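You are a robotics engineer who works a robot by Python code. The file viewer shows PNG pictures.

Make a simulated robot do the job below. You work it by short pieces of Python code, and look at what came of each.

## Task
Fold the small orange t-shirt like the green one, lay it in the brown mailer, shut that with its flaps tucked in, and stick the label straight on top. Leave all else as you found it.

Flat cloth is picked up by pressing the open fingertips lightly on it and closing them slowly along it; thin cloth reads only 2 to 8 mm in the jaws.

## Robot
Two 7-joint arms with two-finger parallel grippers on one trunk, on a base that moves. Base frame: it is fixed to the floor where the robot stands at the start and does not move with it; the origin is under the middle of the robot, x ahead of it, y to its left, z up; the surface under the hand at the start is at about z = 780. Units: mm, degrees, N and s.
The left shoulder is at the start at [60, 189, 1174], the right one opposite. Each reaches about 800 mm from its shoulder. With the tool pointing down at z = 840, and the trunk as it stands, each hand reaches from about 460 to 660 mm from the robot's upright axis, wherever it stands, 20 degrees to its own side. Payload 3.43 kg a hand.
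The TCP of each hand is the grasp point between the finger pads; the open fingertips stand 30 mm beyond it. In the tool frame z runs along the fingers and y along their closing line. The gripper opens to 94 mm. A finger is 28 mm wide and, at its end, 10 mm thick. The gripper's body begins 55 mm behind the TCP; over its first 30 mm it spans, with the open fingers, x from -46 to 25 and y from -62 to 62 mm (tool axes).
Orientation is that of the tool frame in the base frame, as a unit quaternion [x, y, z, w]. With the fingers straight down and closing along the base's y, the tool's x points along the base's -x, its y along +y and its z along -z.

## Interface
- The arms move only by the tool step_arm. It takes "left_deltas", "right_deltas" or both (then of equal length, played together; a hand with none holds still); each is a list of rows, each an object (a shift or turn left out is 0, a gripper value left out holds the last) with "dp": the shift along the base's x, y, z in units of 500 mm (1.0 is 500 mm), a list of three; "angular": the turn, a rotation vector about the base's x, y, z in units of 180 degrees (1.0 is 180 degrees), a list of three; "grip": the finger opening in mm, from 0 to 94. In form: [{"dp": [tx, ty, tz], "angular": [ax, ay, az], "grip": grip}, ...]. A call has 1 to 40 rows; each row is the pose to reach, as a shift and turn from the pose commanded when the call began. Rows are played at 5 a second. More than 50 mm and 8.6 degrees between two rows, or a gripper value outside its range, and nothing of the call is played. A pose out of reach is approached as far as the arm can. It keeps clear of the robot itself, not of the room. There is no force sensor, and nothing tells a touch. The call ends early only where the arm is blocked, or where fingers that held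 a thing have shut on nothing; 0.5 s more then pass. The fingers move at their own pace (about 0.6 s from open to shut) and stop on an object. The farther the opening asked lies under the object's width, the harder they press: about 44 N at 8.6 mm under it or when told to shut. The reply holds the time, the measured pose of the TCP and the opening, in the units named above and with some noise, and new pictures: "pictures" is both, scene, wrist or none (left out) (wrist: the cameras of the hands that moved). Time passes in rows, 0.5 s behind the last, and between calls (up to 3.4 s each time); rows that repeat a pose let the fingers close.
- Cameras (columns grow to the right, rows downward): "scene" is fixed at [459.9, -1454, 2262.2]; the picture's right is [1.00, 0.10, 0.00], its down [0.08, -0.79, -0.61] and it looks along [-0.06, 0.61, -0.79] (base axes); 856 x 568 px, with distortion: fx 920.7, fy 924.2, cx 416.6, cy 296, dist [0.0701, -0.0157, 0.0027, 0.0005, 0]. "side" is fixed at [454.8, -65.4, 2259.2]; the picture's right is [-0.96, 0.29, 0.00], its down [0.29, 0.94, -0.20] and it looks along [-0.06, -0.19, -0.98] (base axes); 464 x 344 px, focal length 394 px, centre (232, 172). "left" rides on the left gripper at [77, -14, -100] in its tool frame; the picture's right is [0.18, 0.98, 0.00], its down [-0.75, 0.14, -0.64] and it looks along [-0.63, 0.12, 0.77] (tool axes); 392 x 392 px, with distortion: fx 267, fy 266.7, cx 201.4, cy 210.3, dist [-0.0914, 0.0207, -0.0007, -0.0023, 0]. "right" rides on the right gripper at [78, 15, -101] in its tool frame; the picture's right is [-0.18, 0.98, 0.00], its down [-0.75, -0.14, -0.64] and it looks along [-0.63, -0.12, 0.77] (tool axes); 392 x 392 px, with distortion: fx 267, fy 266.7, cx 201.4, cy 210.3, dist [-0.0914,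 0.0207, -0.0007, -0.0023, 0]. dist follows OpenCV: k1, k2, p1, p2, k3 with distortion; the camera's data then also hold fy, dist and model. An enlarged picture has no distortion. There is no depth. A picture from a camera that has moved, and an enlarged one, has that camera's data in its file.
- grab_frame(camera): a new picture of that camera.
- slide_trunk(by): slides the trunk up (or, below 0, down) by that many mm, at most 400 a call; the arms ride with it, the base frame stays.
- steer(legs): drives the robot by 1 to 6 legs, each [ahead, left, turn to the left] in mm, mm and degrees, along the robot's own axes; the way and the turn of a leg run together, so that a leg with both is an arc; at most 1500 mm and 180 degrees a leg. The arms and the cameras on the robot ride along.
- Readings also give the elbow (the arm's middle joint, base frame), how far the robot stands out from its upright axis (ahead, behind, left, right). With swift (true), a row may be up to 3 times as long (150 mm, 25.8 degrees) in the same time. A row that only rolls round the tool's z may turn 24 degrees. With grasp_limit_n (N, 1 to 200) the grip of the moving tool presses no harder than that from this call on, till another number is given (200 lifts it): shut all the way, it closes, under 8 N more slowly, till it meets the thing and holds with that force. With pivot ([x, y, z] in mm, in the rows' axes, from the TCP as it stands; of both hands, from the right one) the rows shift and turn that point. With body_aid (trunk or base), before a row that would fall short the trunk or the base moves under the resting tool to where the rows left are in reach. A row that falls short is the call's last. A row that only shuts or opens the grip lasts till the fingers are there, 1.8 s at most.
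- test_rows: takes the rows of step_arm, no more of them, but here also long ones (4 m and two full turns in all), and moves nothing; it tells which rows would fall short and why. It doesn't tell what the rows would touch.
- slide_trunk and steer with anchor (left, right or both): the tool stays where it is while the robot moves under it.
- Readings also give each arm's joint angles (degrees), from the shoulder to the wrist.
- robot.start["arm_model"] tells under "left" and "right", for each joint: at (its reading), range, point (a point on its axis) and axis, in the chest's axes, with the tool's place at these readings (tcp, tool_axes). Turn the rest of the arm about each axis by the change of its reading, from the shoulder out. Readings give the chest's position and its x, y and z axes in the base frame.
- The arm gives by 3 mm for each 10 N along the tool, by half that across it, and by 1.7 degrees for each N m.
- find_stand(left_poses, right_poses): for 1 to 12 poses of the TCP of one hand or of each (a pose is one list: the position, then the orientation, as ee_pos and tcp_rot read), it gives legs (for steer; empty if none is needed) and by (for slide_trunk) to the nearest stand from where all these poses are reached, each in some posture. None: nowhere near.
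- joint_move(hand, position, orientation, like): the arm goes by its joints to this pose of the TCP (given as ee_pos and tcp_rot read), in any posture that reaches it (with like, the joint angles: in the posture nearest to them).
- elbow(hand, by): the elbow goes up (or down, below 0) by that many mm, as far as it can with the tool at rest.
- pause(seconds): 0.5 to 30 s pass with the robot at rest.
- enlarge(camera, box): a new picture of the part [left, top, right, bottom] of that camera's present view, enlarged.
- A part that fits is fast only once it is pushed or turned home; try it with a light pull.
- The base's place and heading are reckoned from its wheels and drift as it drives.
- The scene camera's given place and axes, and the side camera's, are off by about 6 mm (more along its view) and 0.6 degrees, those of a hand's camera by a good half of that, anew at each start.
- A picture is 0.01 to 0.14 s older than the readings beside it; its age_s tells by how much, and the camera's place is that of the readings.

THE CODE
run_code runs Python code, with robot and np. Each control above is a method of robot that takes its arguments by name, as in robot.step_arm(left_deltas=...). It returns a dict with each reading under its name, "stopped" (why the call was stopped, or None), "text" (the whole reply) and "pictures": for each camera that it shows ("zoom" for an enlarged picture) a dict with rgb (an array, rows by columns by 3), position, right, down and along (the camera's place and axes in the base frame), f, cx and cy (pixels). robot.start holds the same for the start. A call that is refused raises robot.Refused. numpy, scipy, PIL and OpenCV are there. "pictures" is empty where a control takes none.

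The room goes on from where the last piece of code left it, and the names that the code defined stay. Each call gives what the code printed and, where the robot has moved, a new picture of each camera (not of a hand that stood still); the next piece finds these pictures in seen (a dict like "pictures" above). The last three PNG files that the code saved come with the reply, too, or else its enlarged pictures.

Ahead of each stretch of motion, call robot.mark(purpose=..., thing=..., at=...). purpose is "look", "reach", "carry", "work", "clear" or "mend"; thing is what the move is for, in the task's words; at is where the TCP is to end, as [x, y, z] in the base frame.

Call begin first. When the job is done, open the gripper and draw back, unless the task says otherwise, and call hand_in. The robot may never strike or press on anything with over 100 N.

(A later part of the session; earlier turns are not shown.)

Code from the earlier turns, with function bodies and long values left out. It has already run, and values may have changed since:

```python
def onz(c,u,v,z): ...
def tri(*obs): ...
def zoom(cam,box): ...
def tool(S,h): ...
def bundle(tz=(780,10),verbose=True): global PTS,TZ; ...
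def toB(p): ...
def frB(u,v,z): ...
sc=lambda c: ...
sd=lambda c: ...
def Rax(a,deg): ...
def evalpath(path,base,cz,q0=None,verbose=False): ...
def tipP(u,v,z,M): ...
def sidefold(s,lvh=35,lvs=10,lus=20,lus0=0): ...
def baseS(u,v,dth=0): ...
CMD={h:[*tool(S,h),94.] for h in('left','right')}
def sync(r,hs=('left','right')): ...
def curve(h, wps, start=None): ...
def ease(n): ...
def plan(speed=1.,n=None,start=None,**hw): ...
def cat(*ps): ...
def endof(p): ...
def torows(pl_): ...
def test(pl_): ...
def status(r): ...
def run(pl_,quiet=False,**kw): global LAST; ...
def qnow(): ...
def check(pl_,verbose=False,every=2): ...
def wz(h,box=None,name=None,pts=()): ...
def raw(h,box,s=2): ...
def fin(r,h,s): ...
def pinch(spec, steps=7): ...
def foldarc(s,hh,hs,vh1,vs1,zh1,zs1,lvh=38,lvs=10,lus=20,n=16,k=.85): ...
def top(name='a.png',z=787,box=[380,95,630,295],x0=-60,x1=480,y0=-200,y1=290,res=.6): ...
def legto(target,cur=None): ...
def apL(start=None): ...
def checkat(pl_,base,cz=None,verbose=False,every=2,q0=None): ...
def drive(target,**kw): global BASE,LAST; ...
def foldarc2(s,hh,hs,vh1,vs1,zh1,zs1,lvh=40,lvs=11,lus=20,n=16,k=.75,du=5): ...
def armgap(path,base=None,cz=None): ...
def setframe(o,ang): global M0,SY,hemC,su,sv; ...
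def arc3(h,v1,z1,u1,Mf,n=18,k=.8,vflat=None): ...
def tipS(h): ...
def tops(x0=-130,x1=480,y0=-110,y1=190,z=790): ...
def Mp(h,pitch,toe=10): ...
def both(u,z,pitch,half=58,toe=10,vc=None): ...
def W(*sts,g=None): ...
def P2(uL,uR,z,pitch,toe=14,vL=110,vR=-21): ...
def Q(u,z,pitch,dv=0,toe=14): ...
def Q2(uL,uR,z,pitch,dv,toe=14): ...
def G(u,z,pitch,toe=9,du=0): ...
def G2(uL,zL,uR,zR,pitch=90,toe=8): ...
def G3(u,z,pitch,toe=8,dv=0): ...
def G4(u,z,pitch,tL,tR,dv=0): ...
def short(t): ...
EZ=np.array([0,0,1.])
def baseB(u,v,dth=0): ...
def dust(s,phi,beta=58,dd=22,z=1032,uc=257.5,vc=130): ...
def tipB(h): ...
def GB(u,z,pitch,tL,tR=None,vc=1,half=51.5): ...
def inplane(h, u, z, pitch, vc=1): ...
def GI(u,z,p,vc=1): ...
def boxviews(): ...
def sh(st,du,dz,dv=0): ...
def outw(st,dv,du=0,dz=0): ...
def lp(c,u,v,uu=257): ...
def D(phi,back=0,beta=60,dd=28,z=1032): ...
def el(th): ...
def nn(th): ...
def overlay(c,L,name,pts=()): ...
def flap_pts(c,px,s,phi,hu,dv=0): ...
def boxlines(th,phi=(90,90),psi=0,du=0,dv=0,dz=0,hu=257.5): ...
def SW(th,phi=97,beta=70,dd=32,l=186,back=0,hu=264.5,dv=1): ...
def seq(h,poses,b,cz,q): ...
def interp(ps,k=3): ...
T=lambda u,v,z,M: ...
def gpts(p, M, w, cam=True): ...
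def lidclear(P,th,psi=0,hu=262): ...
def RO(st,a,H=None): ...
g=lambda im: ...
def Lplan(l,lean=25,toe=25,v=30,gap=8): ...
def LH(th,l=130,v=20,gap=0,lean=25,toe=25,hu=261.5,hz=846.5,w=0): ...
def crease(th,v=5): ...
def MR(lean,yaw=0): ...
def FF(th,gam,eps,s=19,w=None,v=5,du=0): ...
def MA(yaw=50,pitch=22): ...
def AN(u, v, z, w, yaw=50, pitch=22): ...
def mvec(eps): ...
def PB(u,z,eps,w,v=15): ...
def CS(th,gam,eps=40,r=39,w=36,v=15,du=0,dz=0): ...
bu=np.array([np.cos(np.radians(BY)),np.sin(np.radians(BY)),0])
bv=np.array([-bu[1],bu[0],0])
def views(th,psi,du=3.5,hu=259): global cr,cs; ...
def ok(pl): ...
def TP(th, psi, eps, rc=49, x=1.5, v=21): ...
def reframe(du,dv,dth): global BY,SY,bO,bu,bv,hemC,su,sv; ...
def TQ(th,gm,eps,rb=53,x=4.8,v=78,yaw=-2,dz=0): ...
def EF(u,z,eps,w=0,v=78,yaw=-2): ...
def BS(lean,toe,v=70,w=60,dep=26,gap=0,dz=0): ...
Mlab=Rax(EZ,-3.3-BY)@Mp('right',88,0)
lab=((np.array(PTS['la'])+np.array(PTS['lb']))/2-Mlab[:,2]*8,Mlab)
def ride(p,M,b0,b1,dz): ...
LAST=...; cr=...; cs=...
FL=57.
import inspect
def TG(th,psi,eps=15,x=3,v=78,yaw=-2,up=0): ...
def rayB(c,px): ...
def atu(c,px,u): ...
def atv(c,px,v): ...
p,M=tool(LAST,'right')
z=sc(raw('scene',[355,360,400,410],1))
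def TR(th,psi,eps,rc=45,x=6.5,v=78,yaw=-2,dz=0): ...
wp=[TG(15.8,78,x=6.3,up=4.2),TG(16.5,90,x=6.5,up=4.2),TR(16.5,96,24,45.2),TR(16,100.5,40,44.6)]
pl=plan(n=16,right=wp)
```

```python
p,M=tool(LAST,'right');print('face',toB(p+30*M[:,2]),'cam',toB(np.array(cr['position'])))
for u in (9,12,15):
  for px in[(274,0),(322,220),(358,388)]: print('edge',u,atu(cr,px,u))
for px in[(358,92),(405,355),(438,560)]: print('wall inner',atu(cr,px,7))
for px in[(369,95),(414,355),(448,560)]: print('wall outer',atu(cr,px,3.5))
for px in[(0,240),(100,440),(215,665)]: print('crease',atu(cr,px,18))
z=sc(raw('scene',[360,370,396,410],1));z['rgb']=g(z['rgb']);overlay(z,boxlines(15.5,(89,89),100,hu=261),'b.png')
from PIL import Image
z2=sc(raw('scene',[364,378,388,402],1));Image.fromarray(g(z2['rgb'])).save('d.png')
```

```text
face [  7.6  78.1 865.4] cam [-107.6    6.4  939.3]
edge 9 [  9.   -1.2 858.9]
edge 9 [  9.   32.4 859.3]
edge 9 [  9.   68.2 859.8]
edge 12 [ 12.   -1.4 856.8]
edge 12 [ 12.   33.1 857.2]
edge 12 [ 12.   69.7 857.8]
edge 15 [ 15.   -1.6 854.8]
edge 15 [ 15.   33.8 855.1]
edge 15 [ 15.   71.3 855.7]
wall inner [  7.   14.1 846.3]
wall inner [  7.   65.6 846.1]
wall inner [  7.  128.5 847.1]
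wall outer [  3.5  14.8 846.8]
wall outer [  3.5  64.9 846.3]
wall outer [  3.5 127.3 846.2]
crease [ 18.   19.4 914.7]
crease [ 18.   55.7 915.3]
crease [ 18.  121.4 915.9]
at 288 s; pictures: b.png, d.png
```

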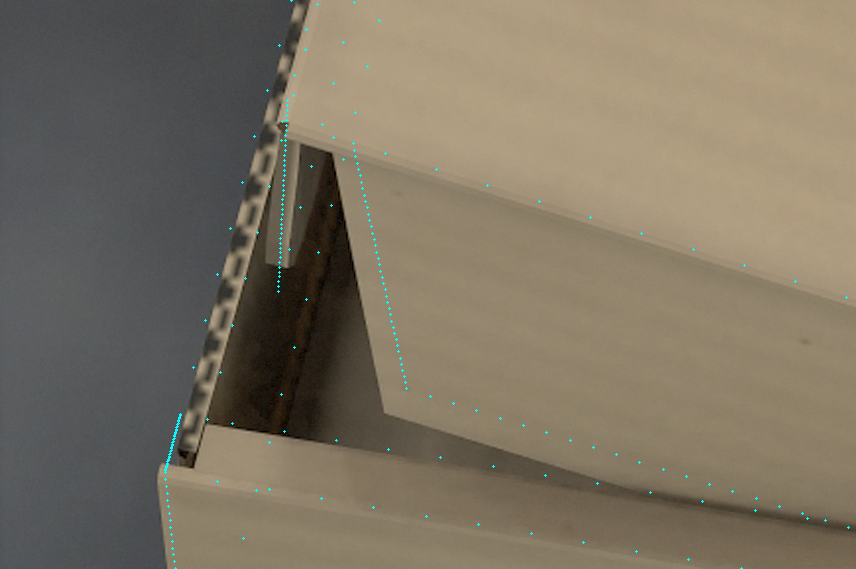

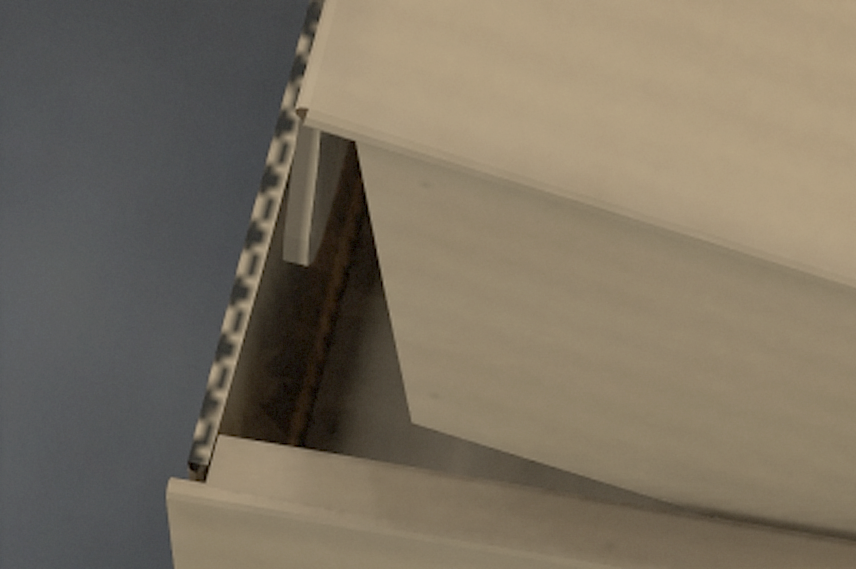

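```python
def RIM(u,z,eps,v=78,yaw=-2):
    M=Rax(EZ,yaw)@MR(90-eps);t=MR(90-eps)[:,2];m=mvec(eps)
    F=frB(u,v,z)+t*2.5-m*7.5;return [F-30*M[:,2],M,0]
F=CMD['right'][0]+30*CMD['right'][1][:,2];rim=toB(F-MR(50)[:,2]*2.5+mvec(40)*7.5);print(rim)
u0,z0=rim[0],rim[2]
wp=[RIM(u0-.5,z0-7,44),RIM(u0-1.8,z0-13,47),RIM(u0-5.3,z0-19.5,48)]
pl=plan(n=10,right=wp)
if ok(pl):
    robot.mark(purpose='work',thing='front flap of the brown mailer',at=list(map(float,wp[-1][0])))
    r=run(pl)
    views(11.2,98)
    z2=sc(raw('scene',[358,380,388,410],1));Image.fromarray(g(z2['rgb'])).save('d.png')
```

```text
[ 13.9  78.  872.3]
left pos [ 371.6 -340.4  891.3] meas-cmd [-0.   1.2  8.3] rot 1.3 w 51.8 q [25.9, 52.3, 49.5, 85.0, -43.9, -76.1, -94.7]
right pos [ 276.1 -410.6  868.2] meas-cmd [-2.3  0.5 -0. ] rot 0.3 w 0.0 q [-42.6, 46.0, 44.5, 74.7, 19.9, -27.9, -97.6]
t 290.4 chest [-169.6, -245.3, 1198.8] base [-168.3, -246.2, -36.4] stopped None
at 290 s; pictures: scene, right, side, c.png, a.png, d.png
```

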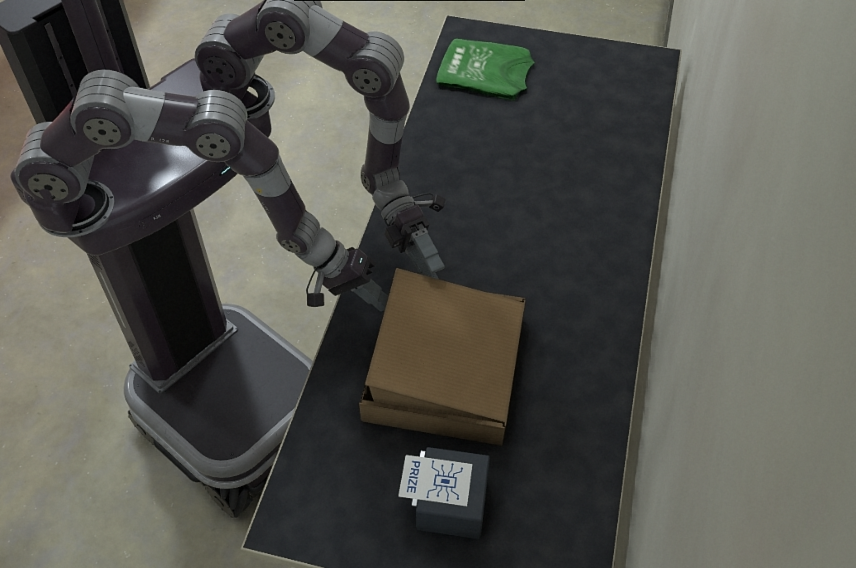

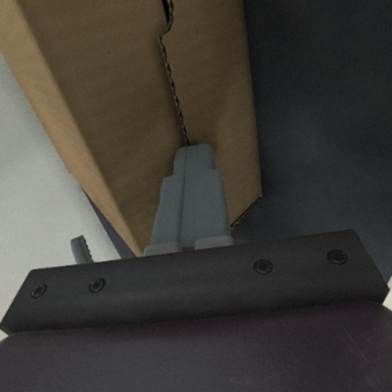

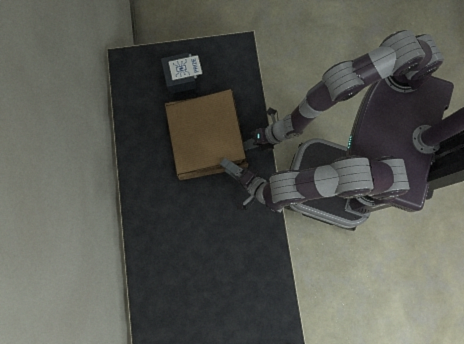

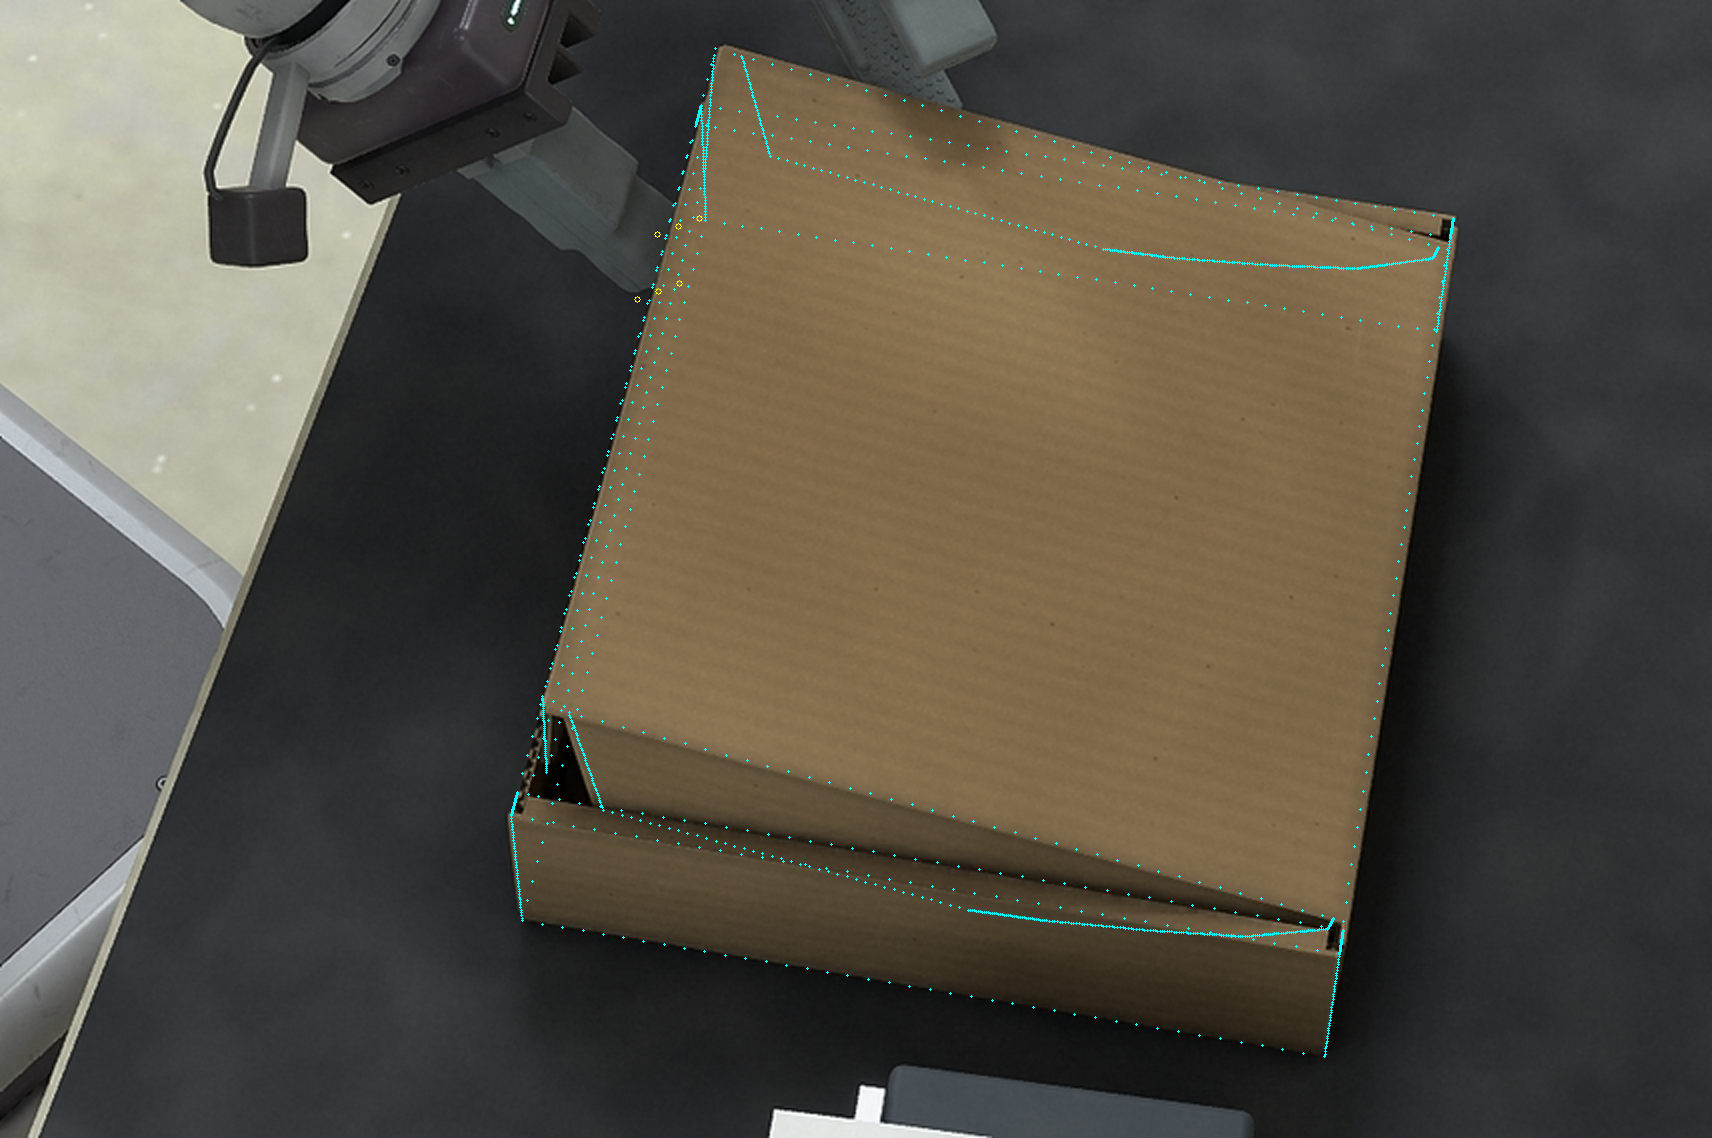

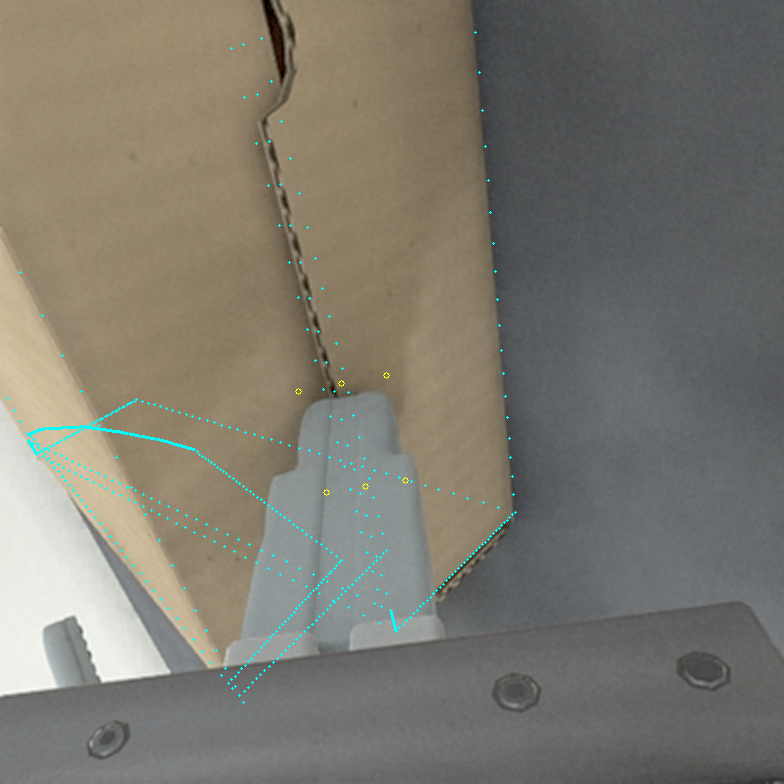

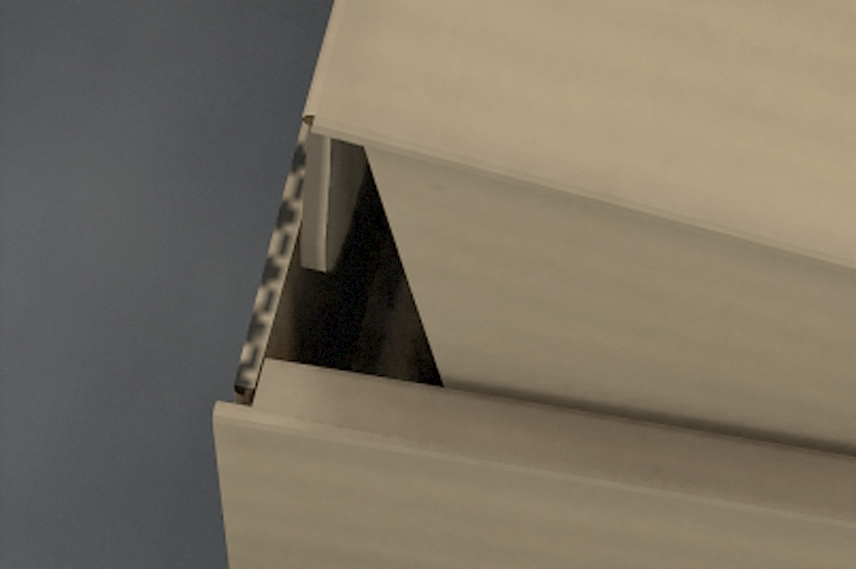

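```python
def LR(u,z,eps,v=78,yaw=-2,w=0):
    M=Rax(EZ,yaw)@MR(90-eps);t=MR(90-eps)[:,2];m=mvec(eps)
    F=frB(u,v,z+2.5)+t*2.5+m*7.5;return [F-30*M[:,2],M,w]
wp=[RIM(-4,853.5,48),RIM(-12,868,47,v=72),LR(-18,898,46,v=52),LR(5,910,46,v=30),LR(30,901,46,v=15)]
pl=plan(n=14,right=wp)
print(check(pl))
if ok(pl):
    robot.mark(purpose='reach',thing='lid of the brown mailer',at=list(map(float,wp[-1][0])))
    r=run(pl)
    views(11.2,96)
    z2=sc(raw('scene',[358,380,388,410],1));Image.fromarray(g(z2['rgb'])).save('d.png')
```

```text
{'e': 0, 'plate': 99, 'arms': 52, 'lid': 157}
left pos [ 371.7 -340.5  891.2] meas-cmd [0.1 1.1 8.2] rot 1.4 w 51.8 q [26.0, 52.3, 49.5, 85.0, -44.0, -76.1, -94.6]
right pos [ 303.7 -476.4  928.8] meas-cmd [-0.1  0.5  0.3] rot 0.2 w 0.0 q [-32.8, 38.7, 42.4, 76.6, 7.2, -21.6, -93.8]
t 293.7 chest [-169.0, -245.3, 1198.6] base [-168.3, -246.2, -36.4] stopped None
at 294 s; pictures: scene, right, side, c.png, a.png, d.png
```

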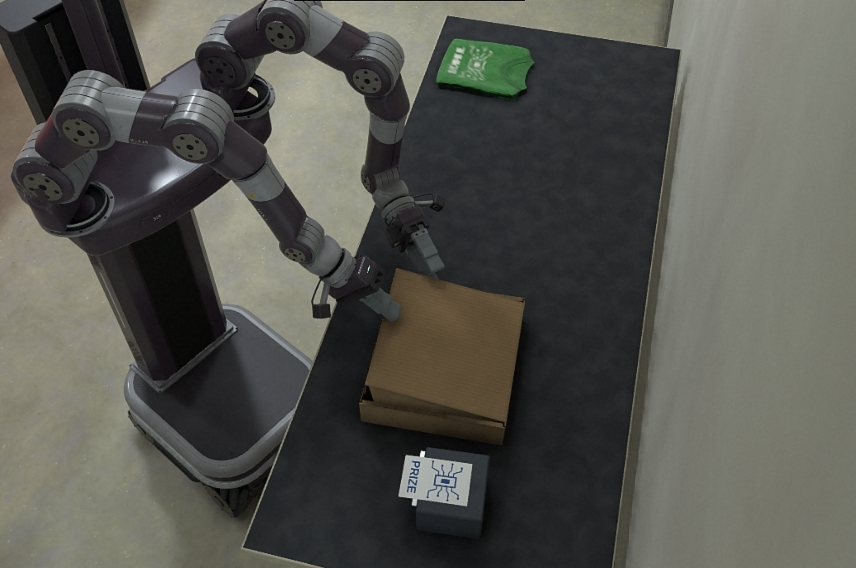

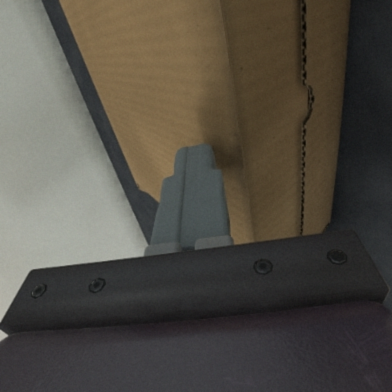

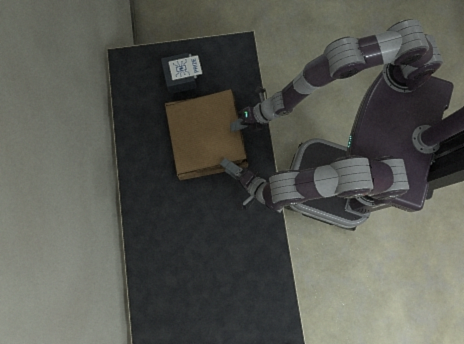

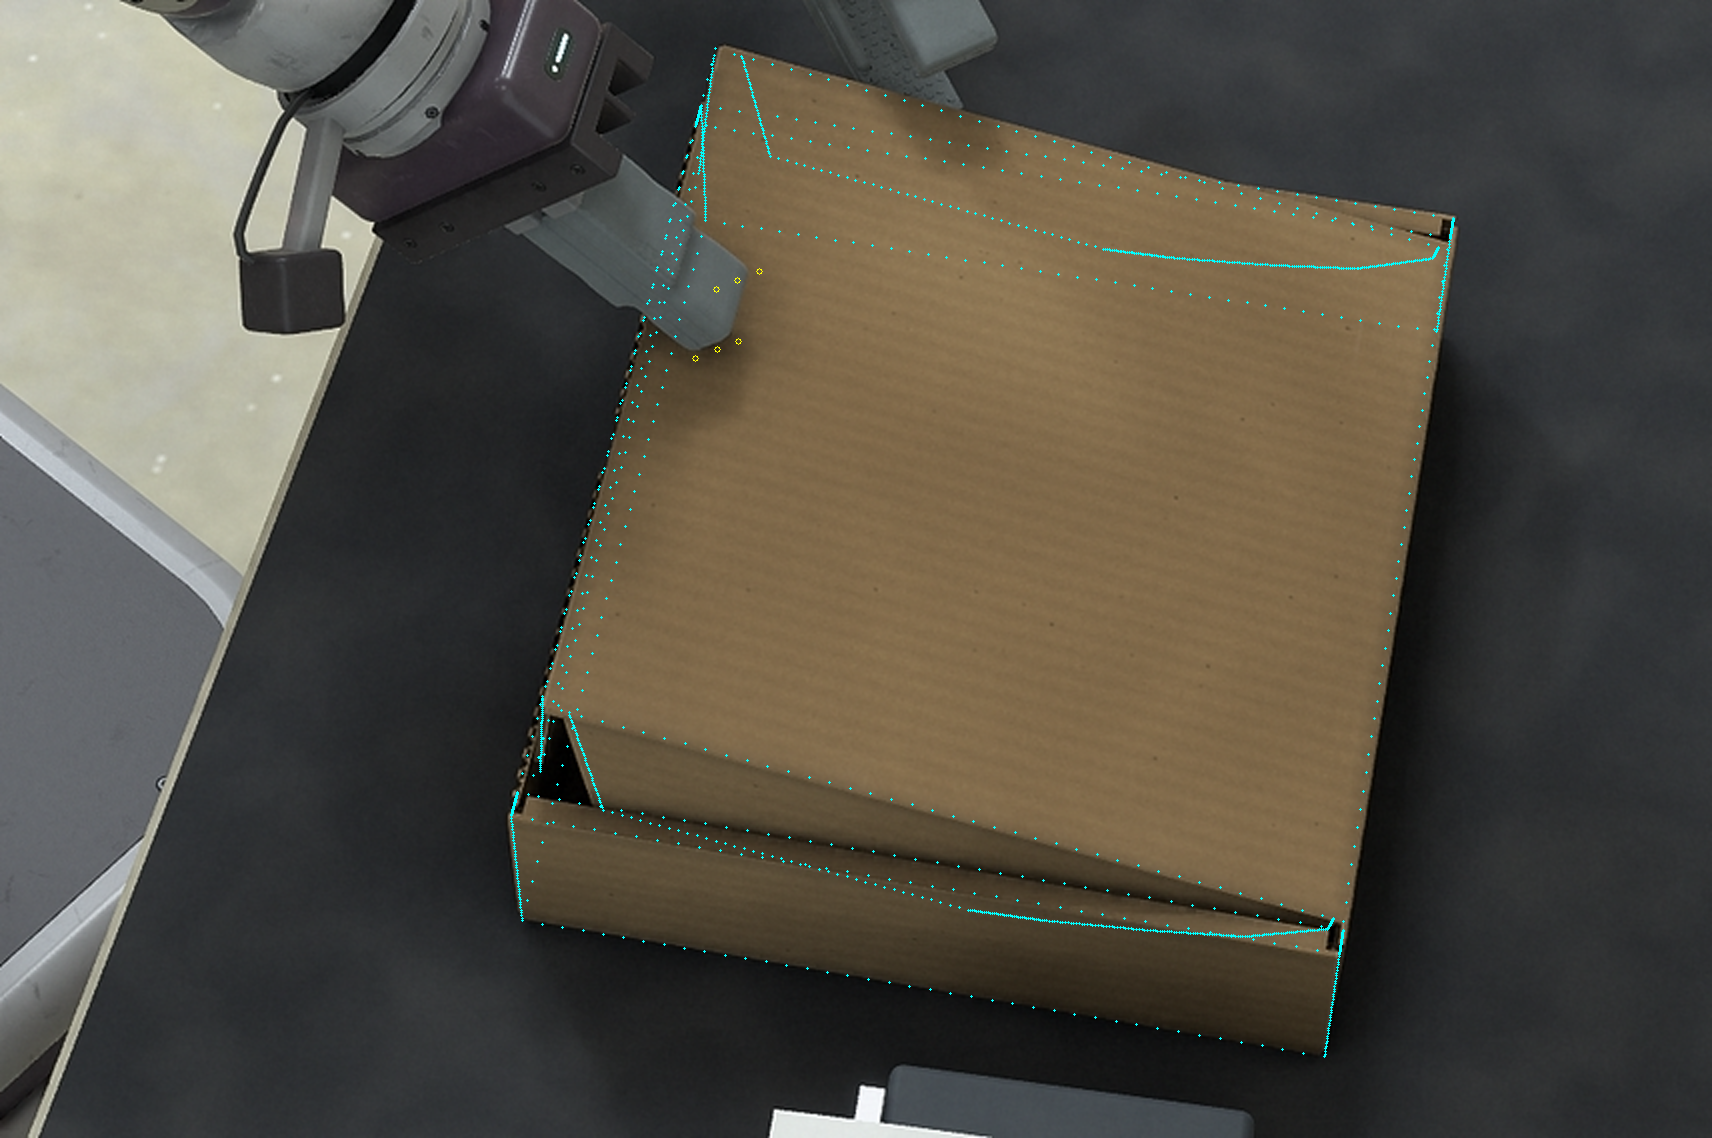

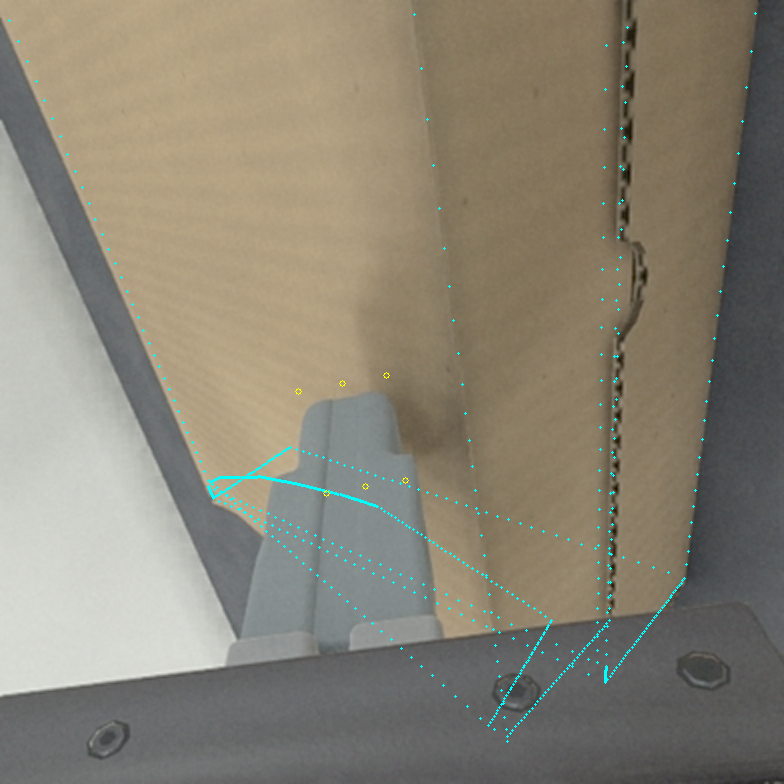

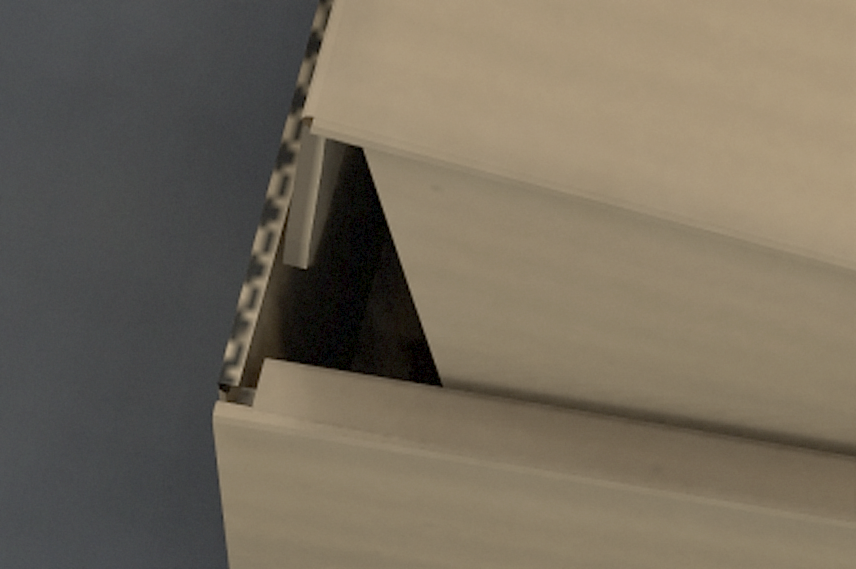

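```python
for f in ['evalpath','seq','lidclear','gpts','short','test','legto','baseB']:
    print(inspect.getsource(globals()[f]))
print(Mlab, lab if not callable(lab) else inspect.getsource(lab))
print({k:toB(np.array(PTS[k])) for k in('la','lb','lc')})
for lean,toe,v in[(36,38,0),(36,30,0),(42,35,0),(48,35,0),(30,35,0)]:
    w=BS(lean,toe,v=v,w=54,gap=8)
    pl=plan(left=[AN(72,150,880,54,50,20),BS(lean,toe,v=v+30,w=54,gap=0,dz=50),w])
    print(lean,toe,v,check(pl),test(pl)[:150])
```

```text
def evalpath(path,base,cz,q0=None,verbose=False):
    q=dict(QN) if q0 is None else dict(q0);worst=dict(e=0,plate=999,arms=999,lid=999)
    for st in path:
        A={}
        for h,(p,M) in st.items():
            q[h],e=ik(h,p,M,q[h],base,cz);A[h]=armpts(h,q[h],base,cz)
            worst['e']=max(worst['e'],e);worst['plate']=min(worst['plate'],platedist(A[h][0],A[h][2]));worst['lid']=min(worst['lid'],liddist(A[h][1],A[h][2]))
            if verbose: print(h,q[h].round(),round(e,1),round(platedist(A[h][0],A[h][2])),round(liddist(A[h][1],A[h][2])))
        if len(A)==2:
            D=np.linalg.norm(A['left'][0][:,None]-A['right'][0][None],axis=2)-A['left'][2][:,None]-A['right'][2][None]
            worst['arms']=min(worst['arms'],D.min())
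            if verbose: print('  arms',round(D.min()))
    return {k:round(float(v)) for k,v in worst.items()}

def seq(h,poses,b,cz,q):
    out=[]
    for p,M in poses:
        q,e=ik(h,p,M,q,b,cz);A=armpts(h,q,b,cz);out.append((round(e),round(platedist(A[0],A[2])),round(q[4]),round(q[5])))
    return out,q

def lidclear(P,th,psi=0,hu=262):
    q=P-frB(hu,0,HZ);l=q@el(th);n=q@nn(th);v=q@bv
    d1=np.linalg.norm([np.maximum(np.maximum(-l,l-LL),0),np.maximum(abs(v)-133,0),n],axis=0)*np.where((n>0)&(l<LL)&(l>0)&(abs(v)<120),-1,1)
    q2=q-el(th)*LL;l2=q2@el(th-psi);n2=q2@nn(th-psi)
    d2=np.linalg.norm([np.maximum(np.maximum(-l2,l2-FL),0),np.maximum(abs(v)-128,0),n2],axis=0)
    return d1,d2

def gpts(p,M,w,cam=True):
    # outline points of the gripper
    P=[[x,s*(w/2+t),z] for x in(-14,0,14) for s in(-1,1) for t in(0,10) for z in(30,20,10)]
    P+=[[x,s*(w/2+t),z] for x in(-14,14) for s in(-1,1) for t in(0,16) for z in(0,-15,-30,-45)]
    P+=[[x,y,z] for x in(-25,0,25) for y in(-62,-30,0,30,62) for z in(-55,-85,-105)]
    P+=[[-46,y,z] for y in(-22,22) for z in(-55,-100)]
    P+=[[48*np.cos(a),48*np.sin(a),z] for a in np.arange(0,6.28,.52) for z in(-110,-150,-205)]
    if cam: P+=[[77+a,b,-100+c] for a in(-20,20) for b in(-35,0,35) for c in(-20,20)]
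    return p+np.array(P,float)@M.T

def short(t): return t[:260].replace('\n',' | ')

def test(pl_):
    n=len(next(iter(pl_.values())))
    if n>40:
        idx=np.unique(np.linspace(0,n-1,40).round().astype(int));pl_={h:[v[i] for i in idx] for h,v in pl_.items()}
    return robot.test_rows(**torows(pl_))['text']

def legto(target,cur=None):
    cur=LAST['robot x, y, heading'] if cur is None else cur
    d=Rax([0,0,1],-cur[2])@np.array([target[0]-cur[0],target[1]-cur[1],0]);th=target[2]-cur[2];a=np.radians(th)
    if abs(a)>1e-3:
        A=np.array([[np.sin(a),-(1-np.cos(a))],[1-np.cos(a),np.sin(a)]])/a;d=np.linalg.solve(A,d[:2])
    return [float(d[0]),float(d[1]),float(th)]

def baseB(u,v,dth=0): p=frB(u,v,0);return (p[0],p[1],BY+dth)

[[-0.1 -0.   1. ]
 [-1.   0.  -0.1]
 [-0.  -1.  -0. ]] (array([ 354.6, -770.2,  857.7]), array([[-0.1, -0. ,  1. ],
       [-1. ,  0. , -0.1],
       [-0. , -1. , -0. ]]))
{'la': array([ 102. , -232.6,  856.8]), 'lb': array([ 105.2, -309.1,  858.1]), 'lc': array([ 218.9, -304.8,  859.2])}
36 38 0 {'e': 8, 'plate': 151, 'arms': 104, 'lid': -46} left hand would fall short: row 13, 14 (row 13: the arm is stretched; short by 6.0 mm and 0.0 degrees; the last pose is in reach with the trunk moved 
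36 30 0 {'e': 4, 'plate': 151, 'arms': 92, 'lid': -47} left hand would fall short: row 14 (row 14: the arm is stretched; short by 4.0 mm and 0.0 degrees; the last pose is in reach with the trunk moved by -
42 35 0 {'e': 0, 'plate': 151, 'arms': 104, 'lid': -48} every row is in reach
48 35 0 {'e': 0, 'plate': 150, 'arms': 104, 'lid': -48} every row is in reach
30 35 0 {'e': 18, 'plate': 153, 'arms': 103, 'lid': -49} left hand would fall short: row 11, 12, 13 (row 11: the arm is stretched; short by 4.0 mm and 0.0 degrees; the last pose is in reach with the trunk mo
at 294 s; pictures: scene, side
```

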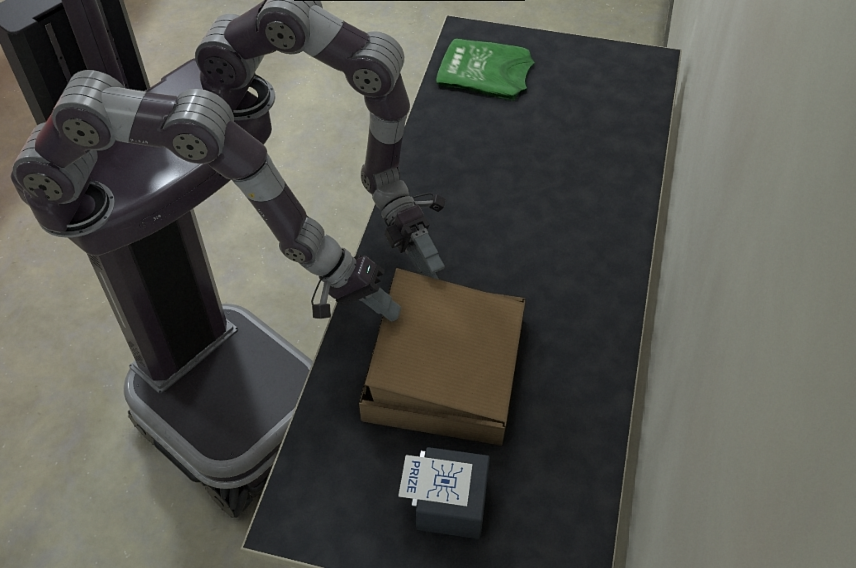

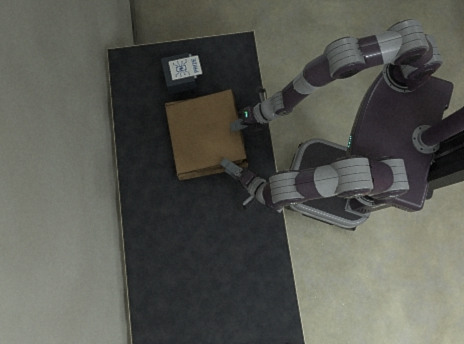

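```python
wl=[AN(70,142,853,54,50,20),AN(90,148,885,54,50,24),BS(46,38,v=60,w=54,gap=-45,dz=55),BS(42,35,v=12,w=54,gap=6,dz=38)]
wr=[LR(29,888,46,v=15),LR(26,865,46,v=15),LR(25.5,845,46,v=15)]
pl=plan(n=18,left=wl,right=wr)
for i in range(0,18,2):
    G=gpts(*pl['left'][i]);B=np.array([toB(q) for q in G]);s=(abs(B[:,1])<135)&(B[:,0]>0)&(B[:,0]<260)
    print(i,(B[s,2]-(848+(260-B[s,0])*np.tan(np.radians(11.2)))).min() if s.any() else None, toB(pl['right'][i][0]))
w=BS(42,35,v=0,w=54,dep=22);B=np.array([toB(q) for q in gpts(*w)]);s=B[:,0]<258;print('body above lid',np.sort(B[s,2])[:6]-848)
print(check(pl))
if ok(pl):
    robot.mark(purpose='work',thing='lid of the brown mailer',at=list(map(float,wr[-1][0])))
    r=run(pl)
    views(0,90)
    z2=sc(raw('scene',[350,385,400,435],1));Image.fromarray(g(z2['rgb'])).save('d.png')
```

```text
0 18.312266932972534 [ 16.3  15.7 927.9]
2 46.196005362269716 [ 15.9  15.7 922.9]
4 67.72493248836929 [ 15.3  15.7 915.4]
6 13.191921177034942 [ 14.3  15.7 908. ]
8 18.10787624418947 [ 13.1  15.7 900.5]
10 24.024426879210182 [ 12.3  15.7 893.1]
12 30.15303974426172 [ 12.   15.7 885.6]
14 37.68559577911333 [ 11.9  15.7 878.1]
16 40.037471157938285 [ 11.8  15.7 873.1]
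body above lid [ 4.   6.8 11.  13.2 13.6 16. ]
{'e': 0, 'plate': 148, 'arms': 103, 'lid': -50}
left pos [ 581.  -505.2  913.3] meas-cmd [0.7 0.3 0.1] rot 0.2 w 54.5 q [9.6, 87.3, -5.1, 49.4, -86.3, -19.9, 12.4]
right pos [ 300.6 -476.6  872.8] meas-cmd [ 1.3 -0.2  0.3] rot 0.2 w 0.0 q [-33.0, 47.4, 43.6, 71.3, 6.3, -26.4, -92.7]
t 297.8 chest [-165.8, -247.3, 1198.6] base [-168.3, -246.2, -36.4] stopped None
at 298 s; pictures: scene, right, left, side, c.png, a.png, d.png
```

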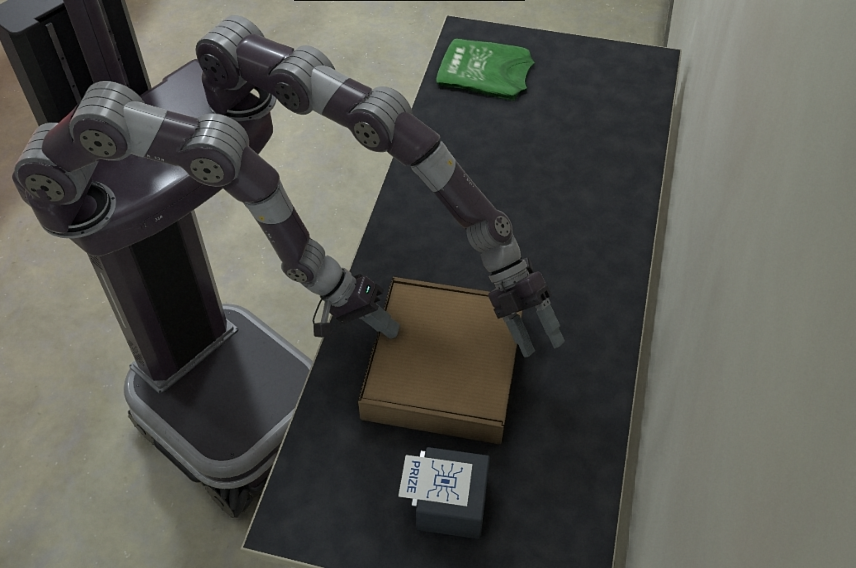

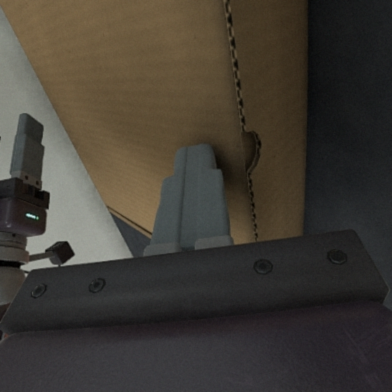

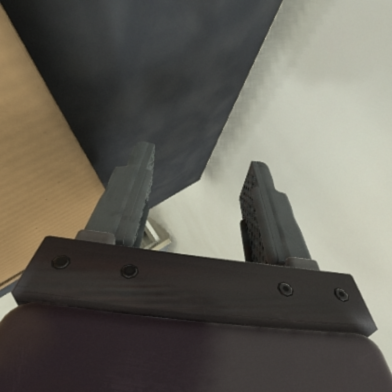

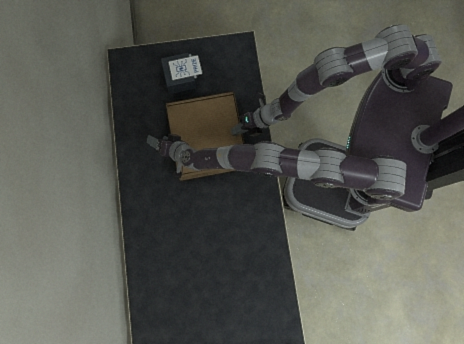

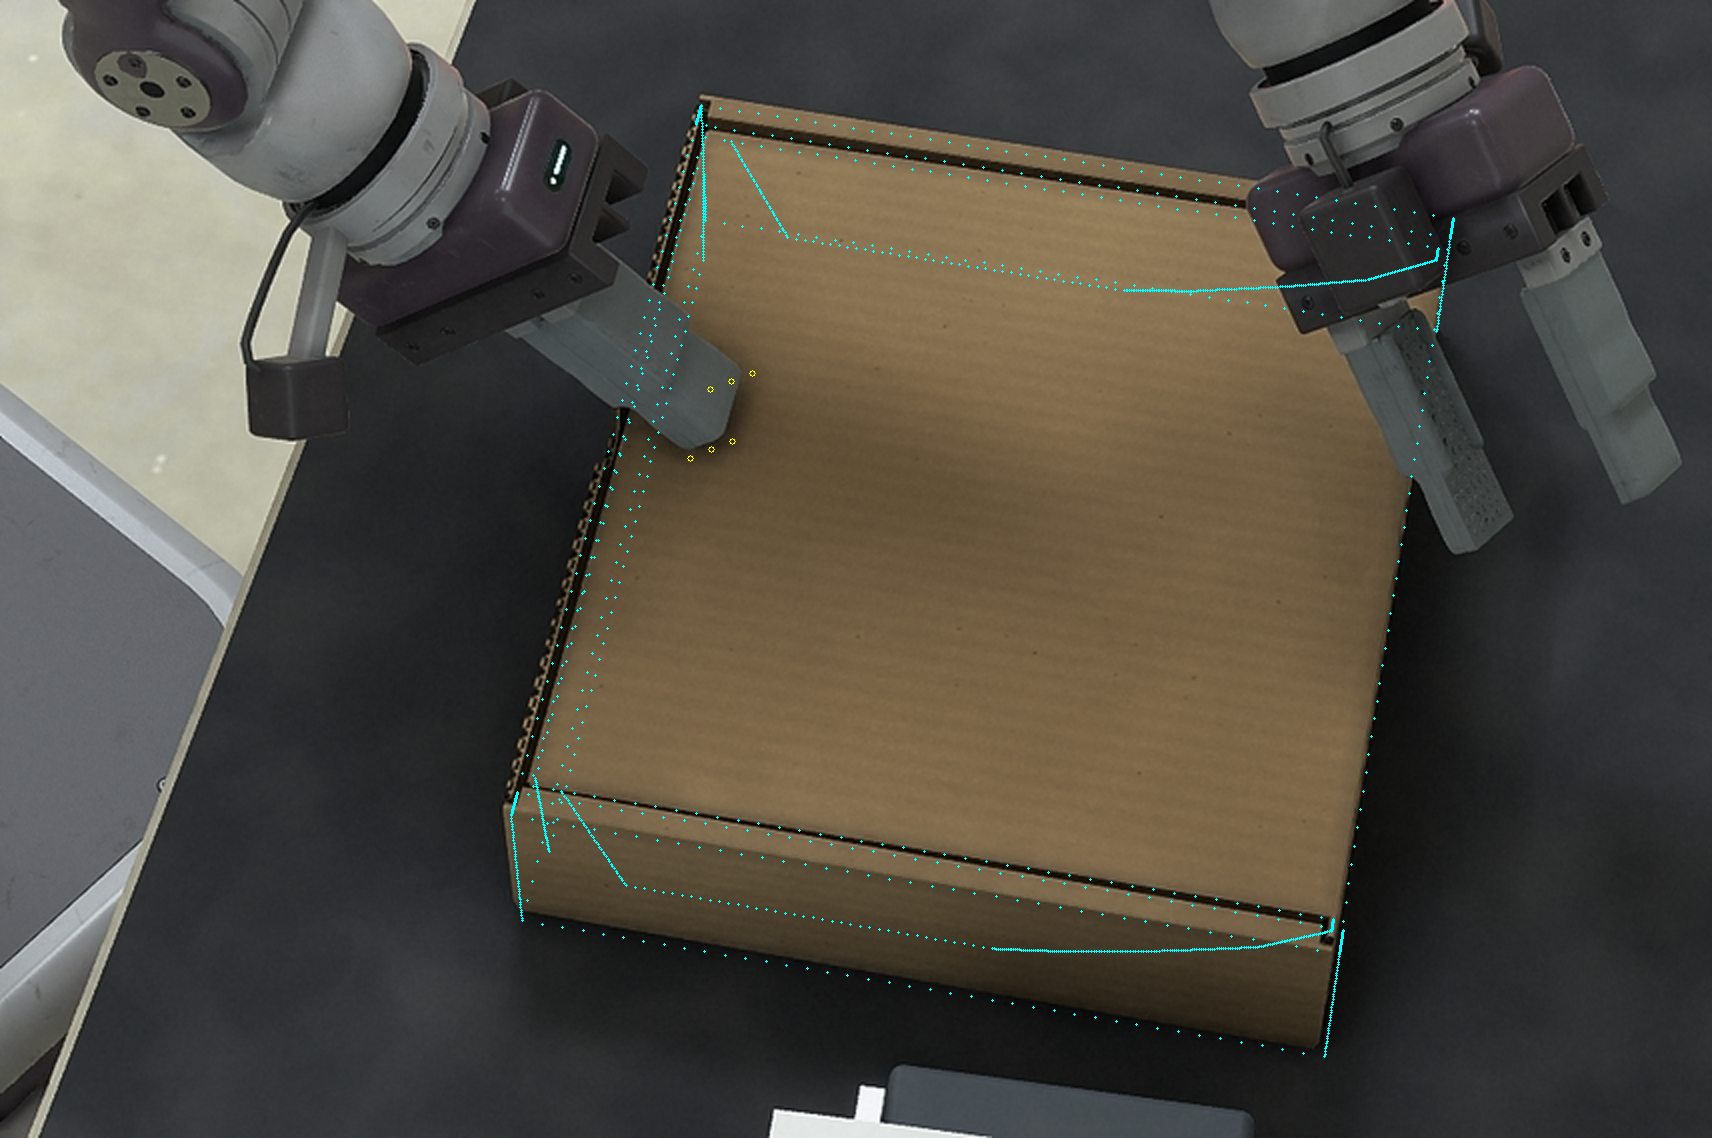

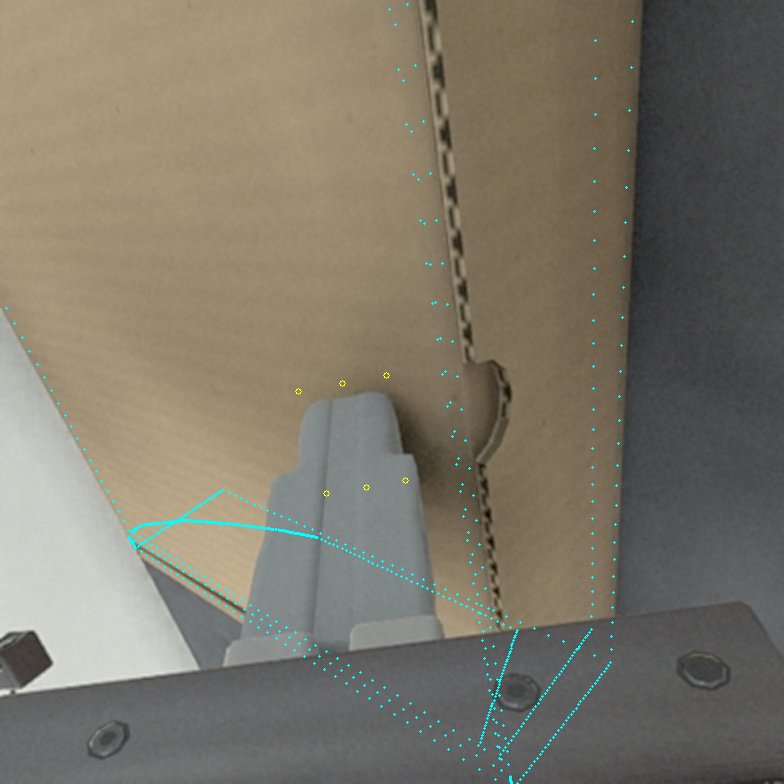

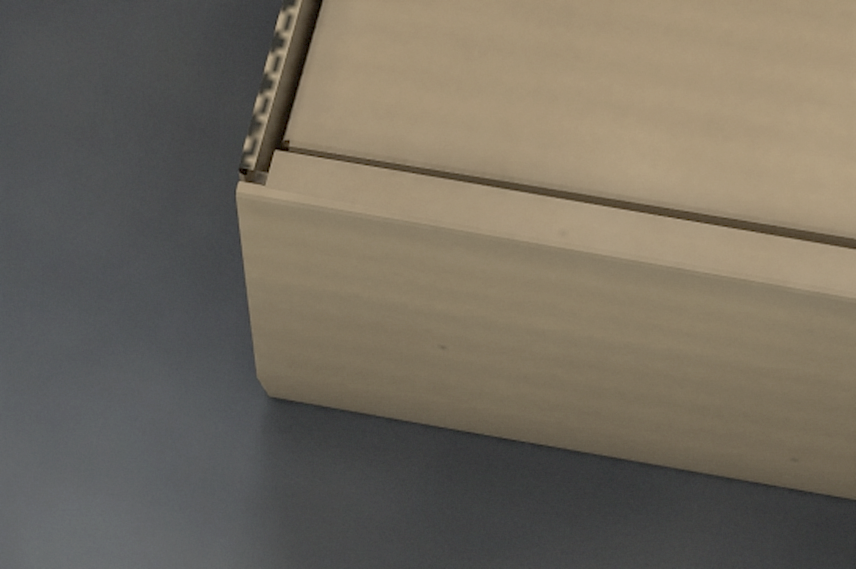

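```python
zs=sc(zoom('scene',[385,440,505,545]));Image.fromarray(zs['rgb']).save('a.png')
zd=sd(zoom('side',[155,45,215,100]));Image.fromarray(zd['rgb']).save('b.png')
z2=sc(zoom('scene',[392,445,442,515]));Image.fromarray(g(z2['rgb'])).save('c.png')
print(zs['rgb'].shape,zd['rgb'].shape,z2['rgb'].shape)
```

```text
(569, 856, 3) (344, 464, 3) (569, 856, 3)
at 298 s; pictures: a.png, b.png, c.png
```

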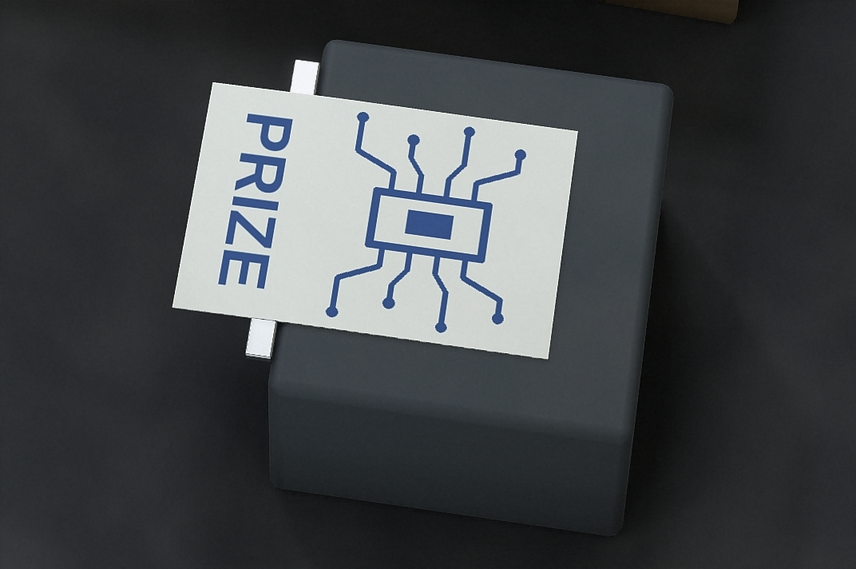

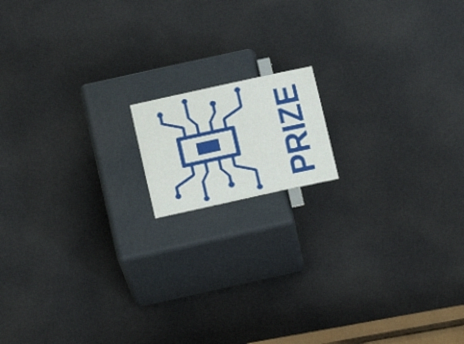

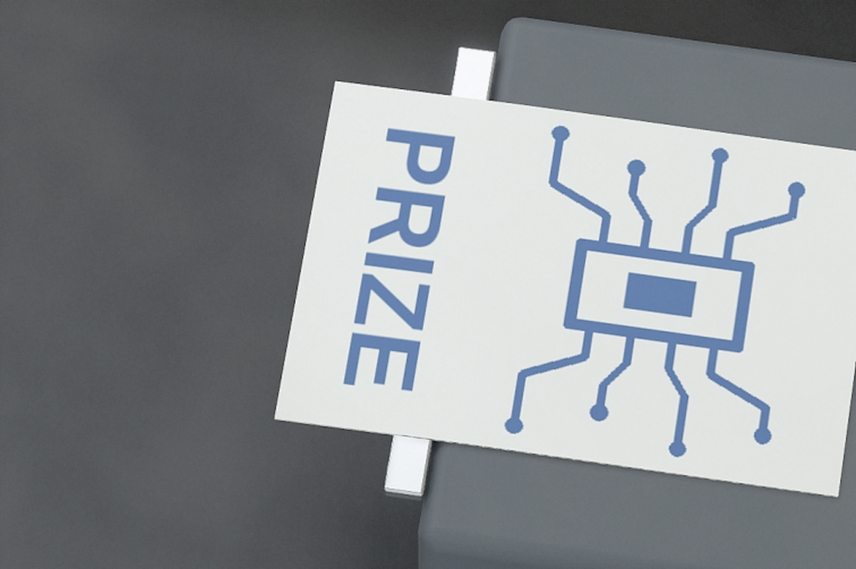

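```python
LC={}
for k,s,d in[('A',(213,82),(339,179)),('B',(173,307),(312,67)),('C',(548,359),(130,104)),('D',(578,131),(155,218)),('bar1',(295,60),(303,205)),('bar2',(246,354),(270,57))]:
    p,e=tri((zs,*s),(zd,*d));LC[k]=p;print(k,p,e,toB(p),'on858',onz(zs,*s,858))
Z={k:onz(zs,*s,858) for k,s in[('A',(213,82)),('B',(173,307)),('C',(548,359)),('D',(578,131))]}
for a,b in['AD','BC','BA','CD']: d=Z[b]-Z[a];print(a,b,np.linalg.norm(d),np.degrees(np.arctan2(d[1],d[0])))
# box now
cs=sc(raw('scene',[310,260,530,460],2))
for px in[(504,806),(1336,948),(701,95)]: print(toB(onz(cs,*px,847.5)))
for px in[(518,909),(1315,1047)]: print(toB(onz(cs,*px,782)))
```

```text
A [ 365.1 -732.3  857.2] [0.4, 0.4] [ 102.3 -232.5  857.2] on858 [ 364.7 -732.7  858. ]
B [ 360.6 -808.3  857.4] [0.3, 0.3] [ 105.3 -308.6  857.4] on858 [ 360.3 -808.6  858. ]
C [ 474.  -815.8  859.7] [0.6, 0.6] [ 218.9 -304.9  859.7] on858 [ 473.5 -815.   858. ]
D [ 478.9 -739.5  858.7] [0.8, 0.8] [ 216.3 -228.5  858.7] on858 [ 478.1 -739.2  858. ]
bar1 [ 390.2 -722.4  857.1] [1.0, 1.0] [ 126.4 -220.2  857.1] on858 [ 389.3 -722.9  858. ]
bar2 [ 383.7 -821.8  858.3] [0.1, 0.1] [ 129.6 -319.7  858.3] on858 [ 383.6 -821.7  858. ]
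A D 113.54341913745408 -3.2467272820358235
B C 113.33326775400305 -3.251280296065373
B A 75.97235258203132 86.66920390725194
C D 75.98195754437474 86.51074453765158
[  -2.8 -140.7  847.5]
[ 258.3 -141.8  847.5]
[ -0.7 147.6 847.5]
[  -2.1 -139.8  782. ]
[ 256.2 -140.9  782. ]
at 298 s; pictures: 590_zoom.png
```

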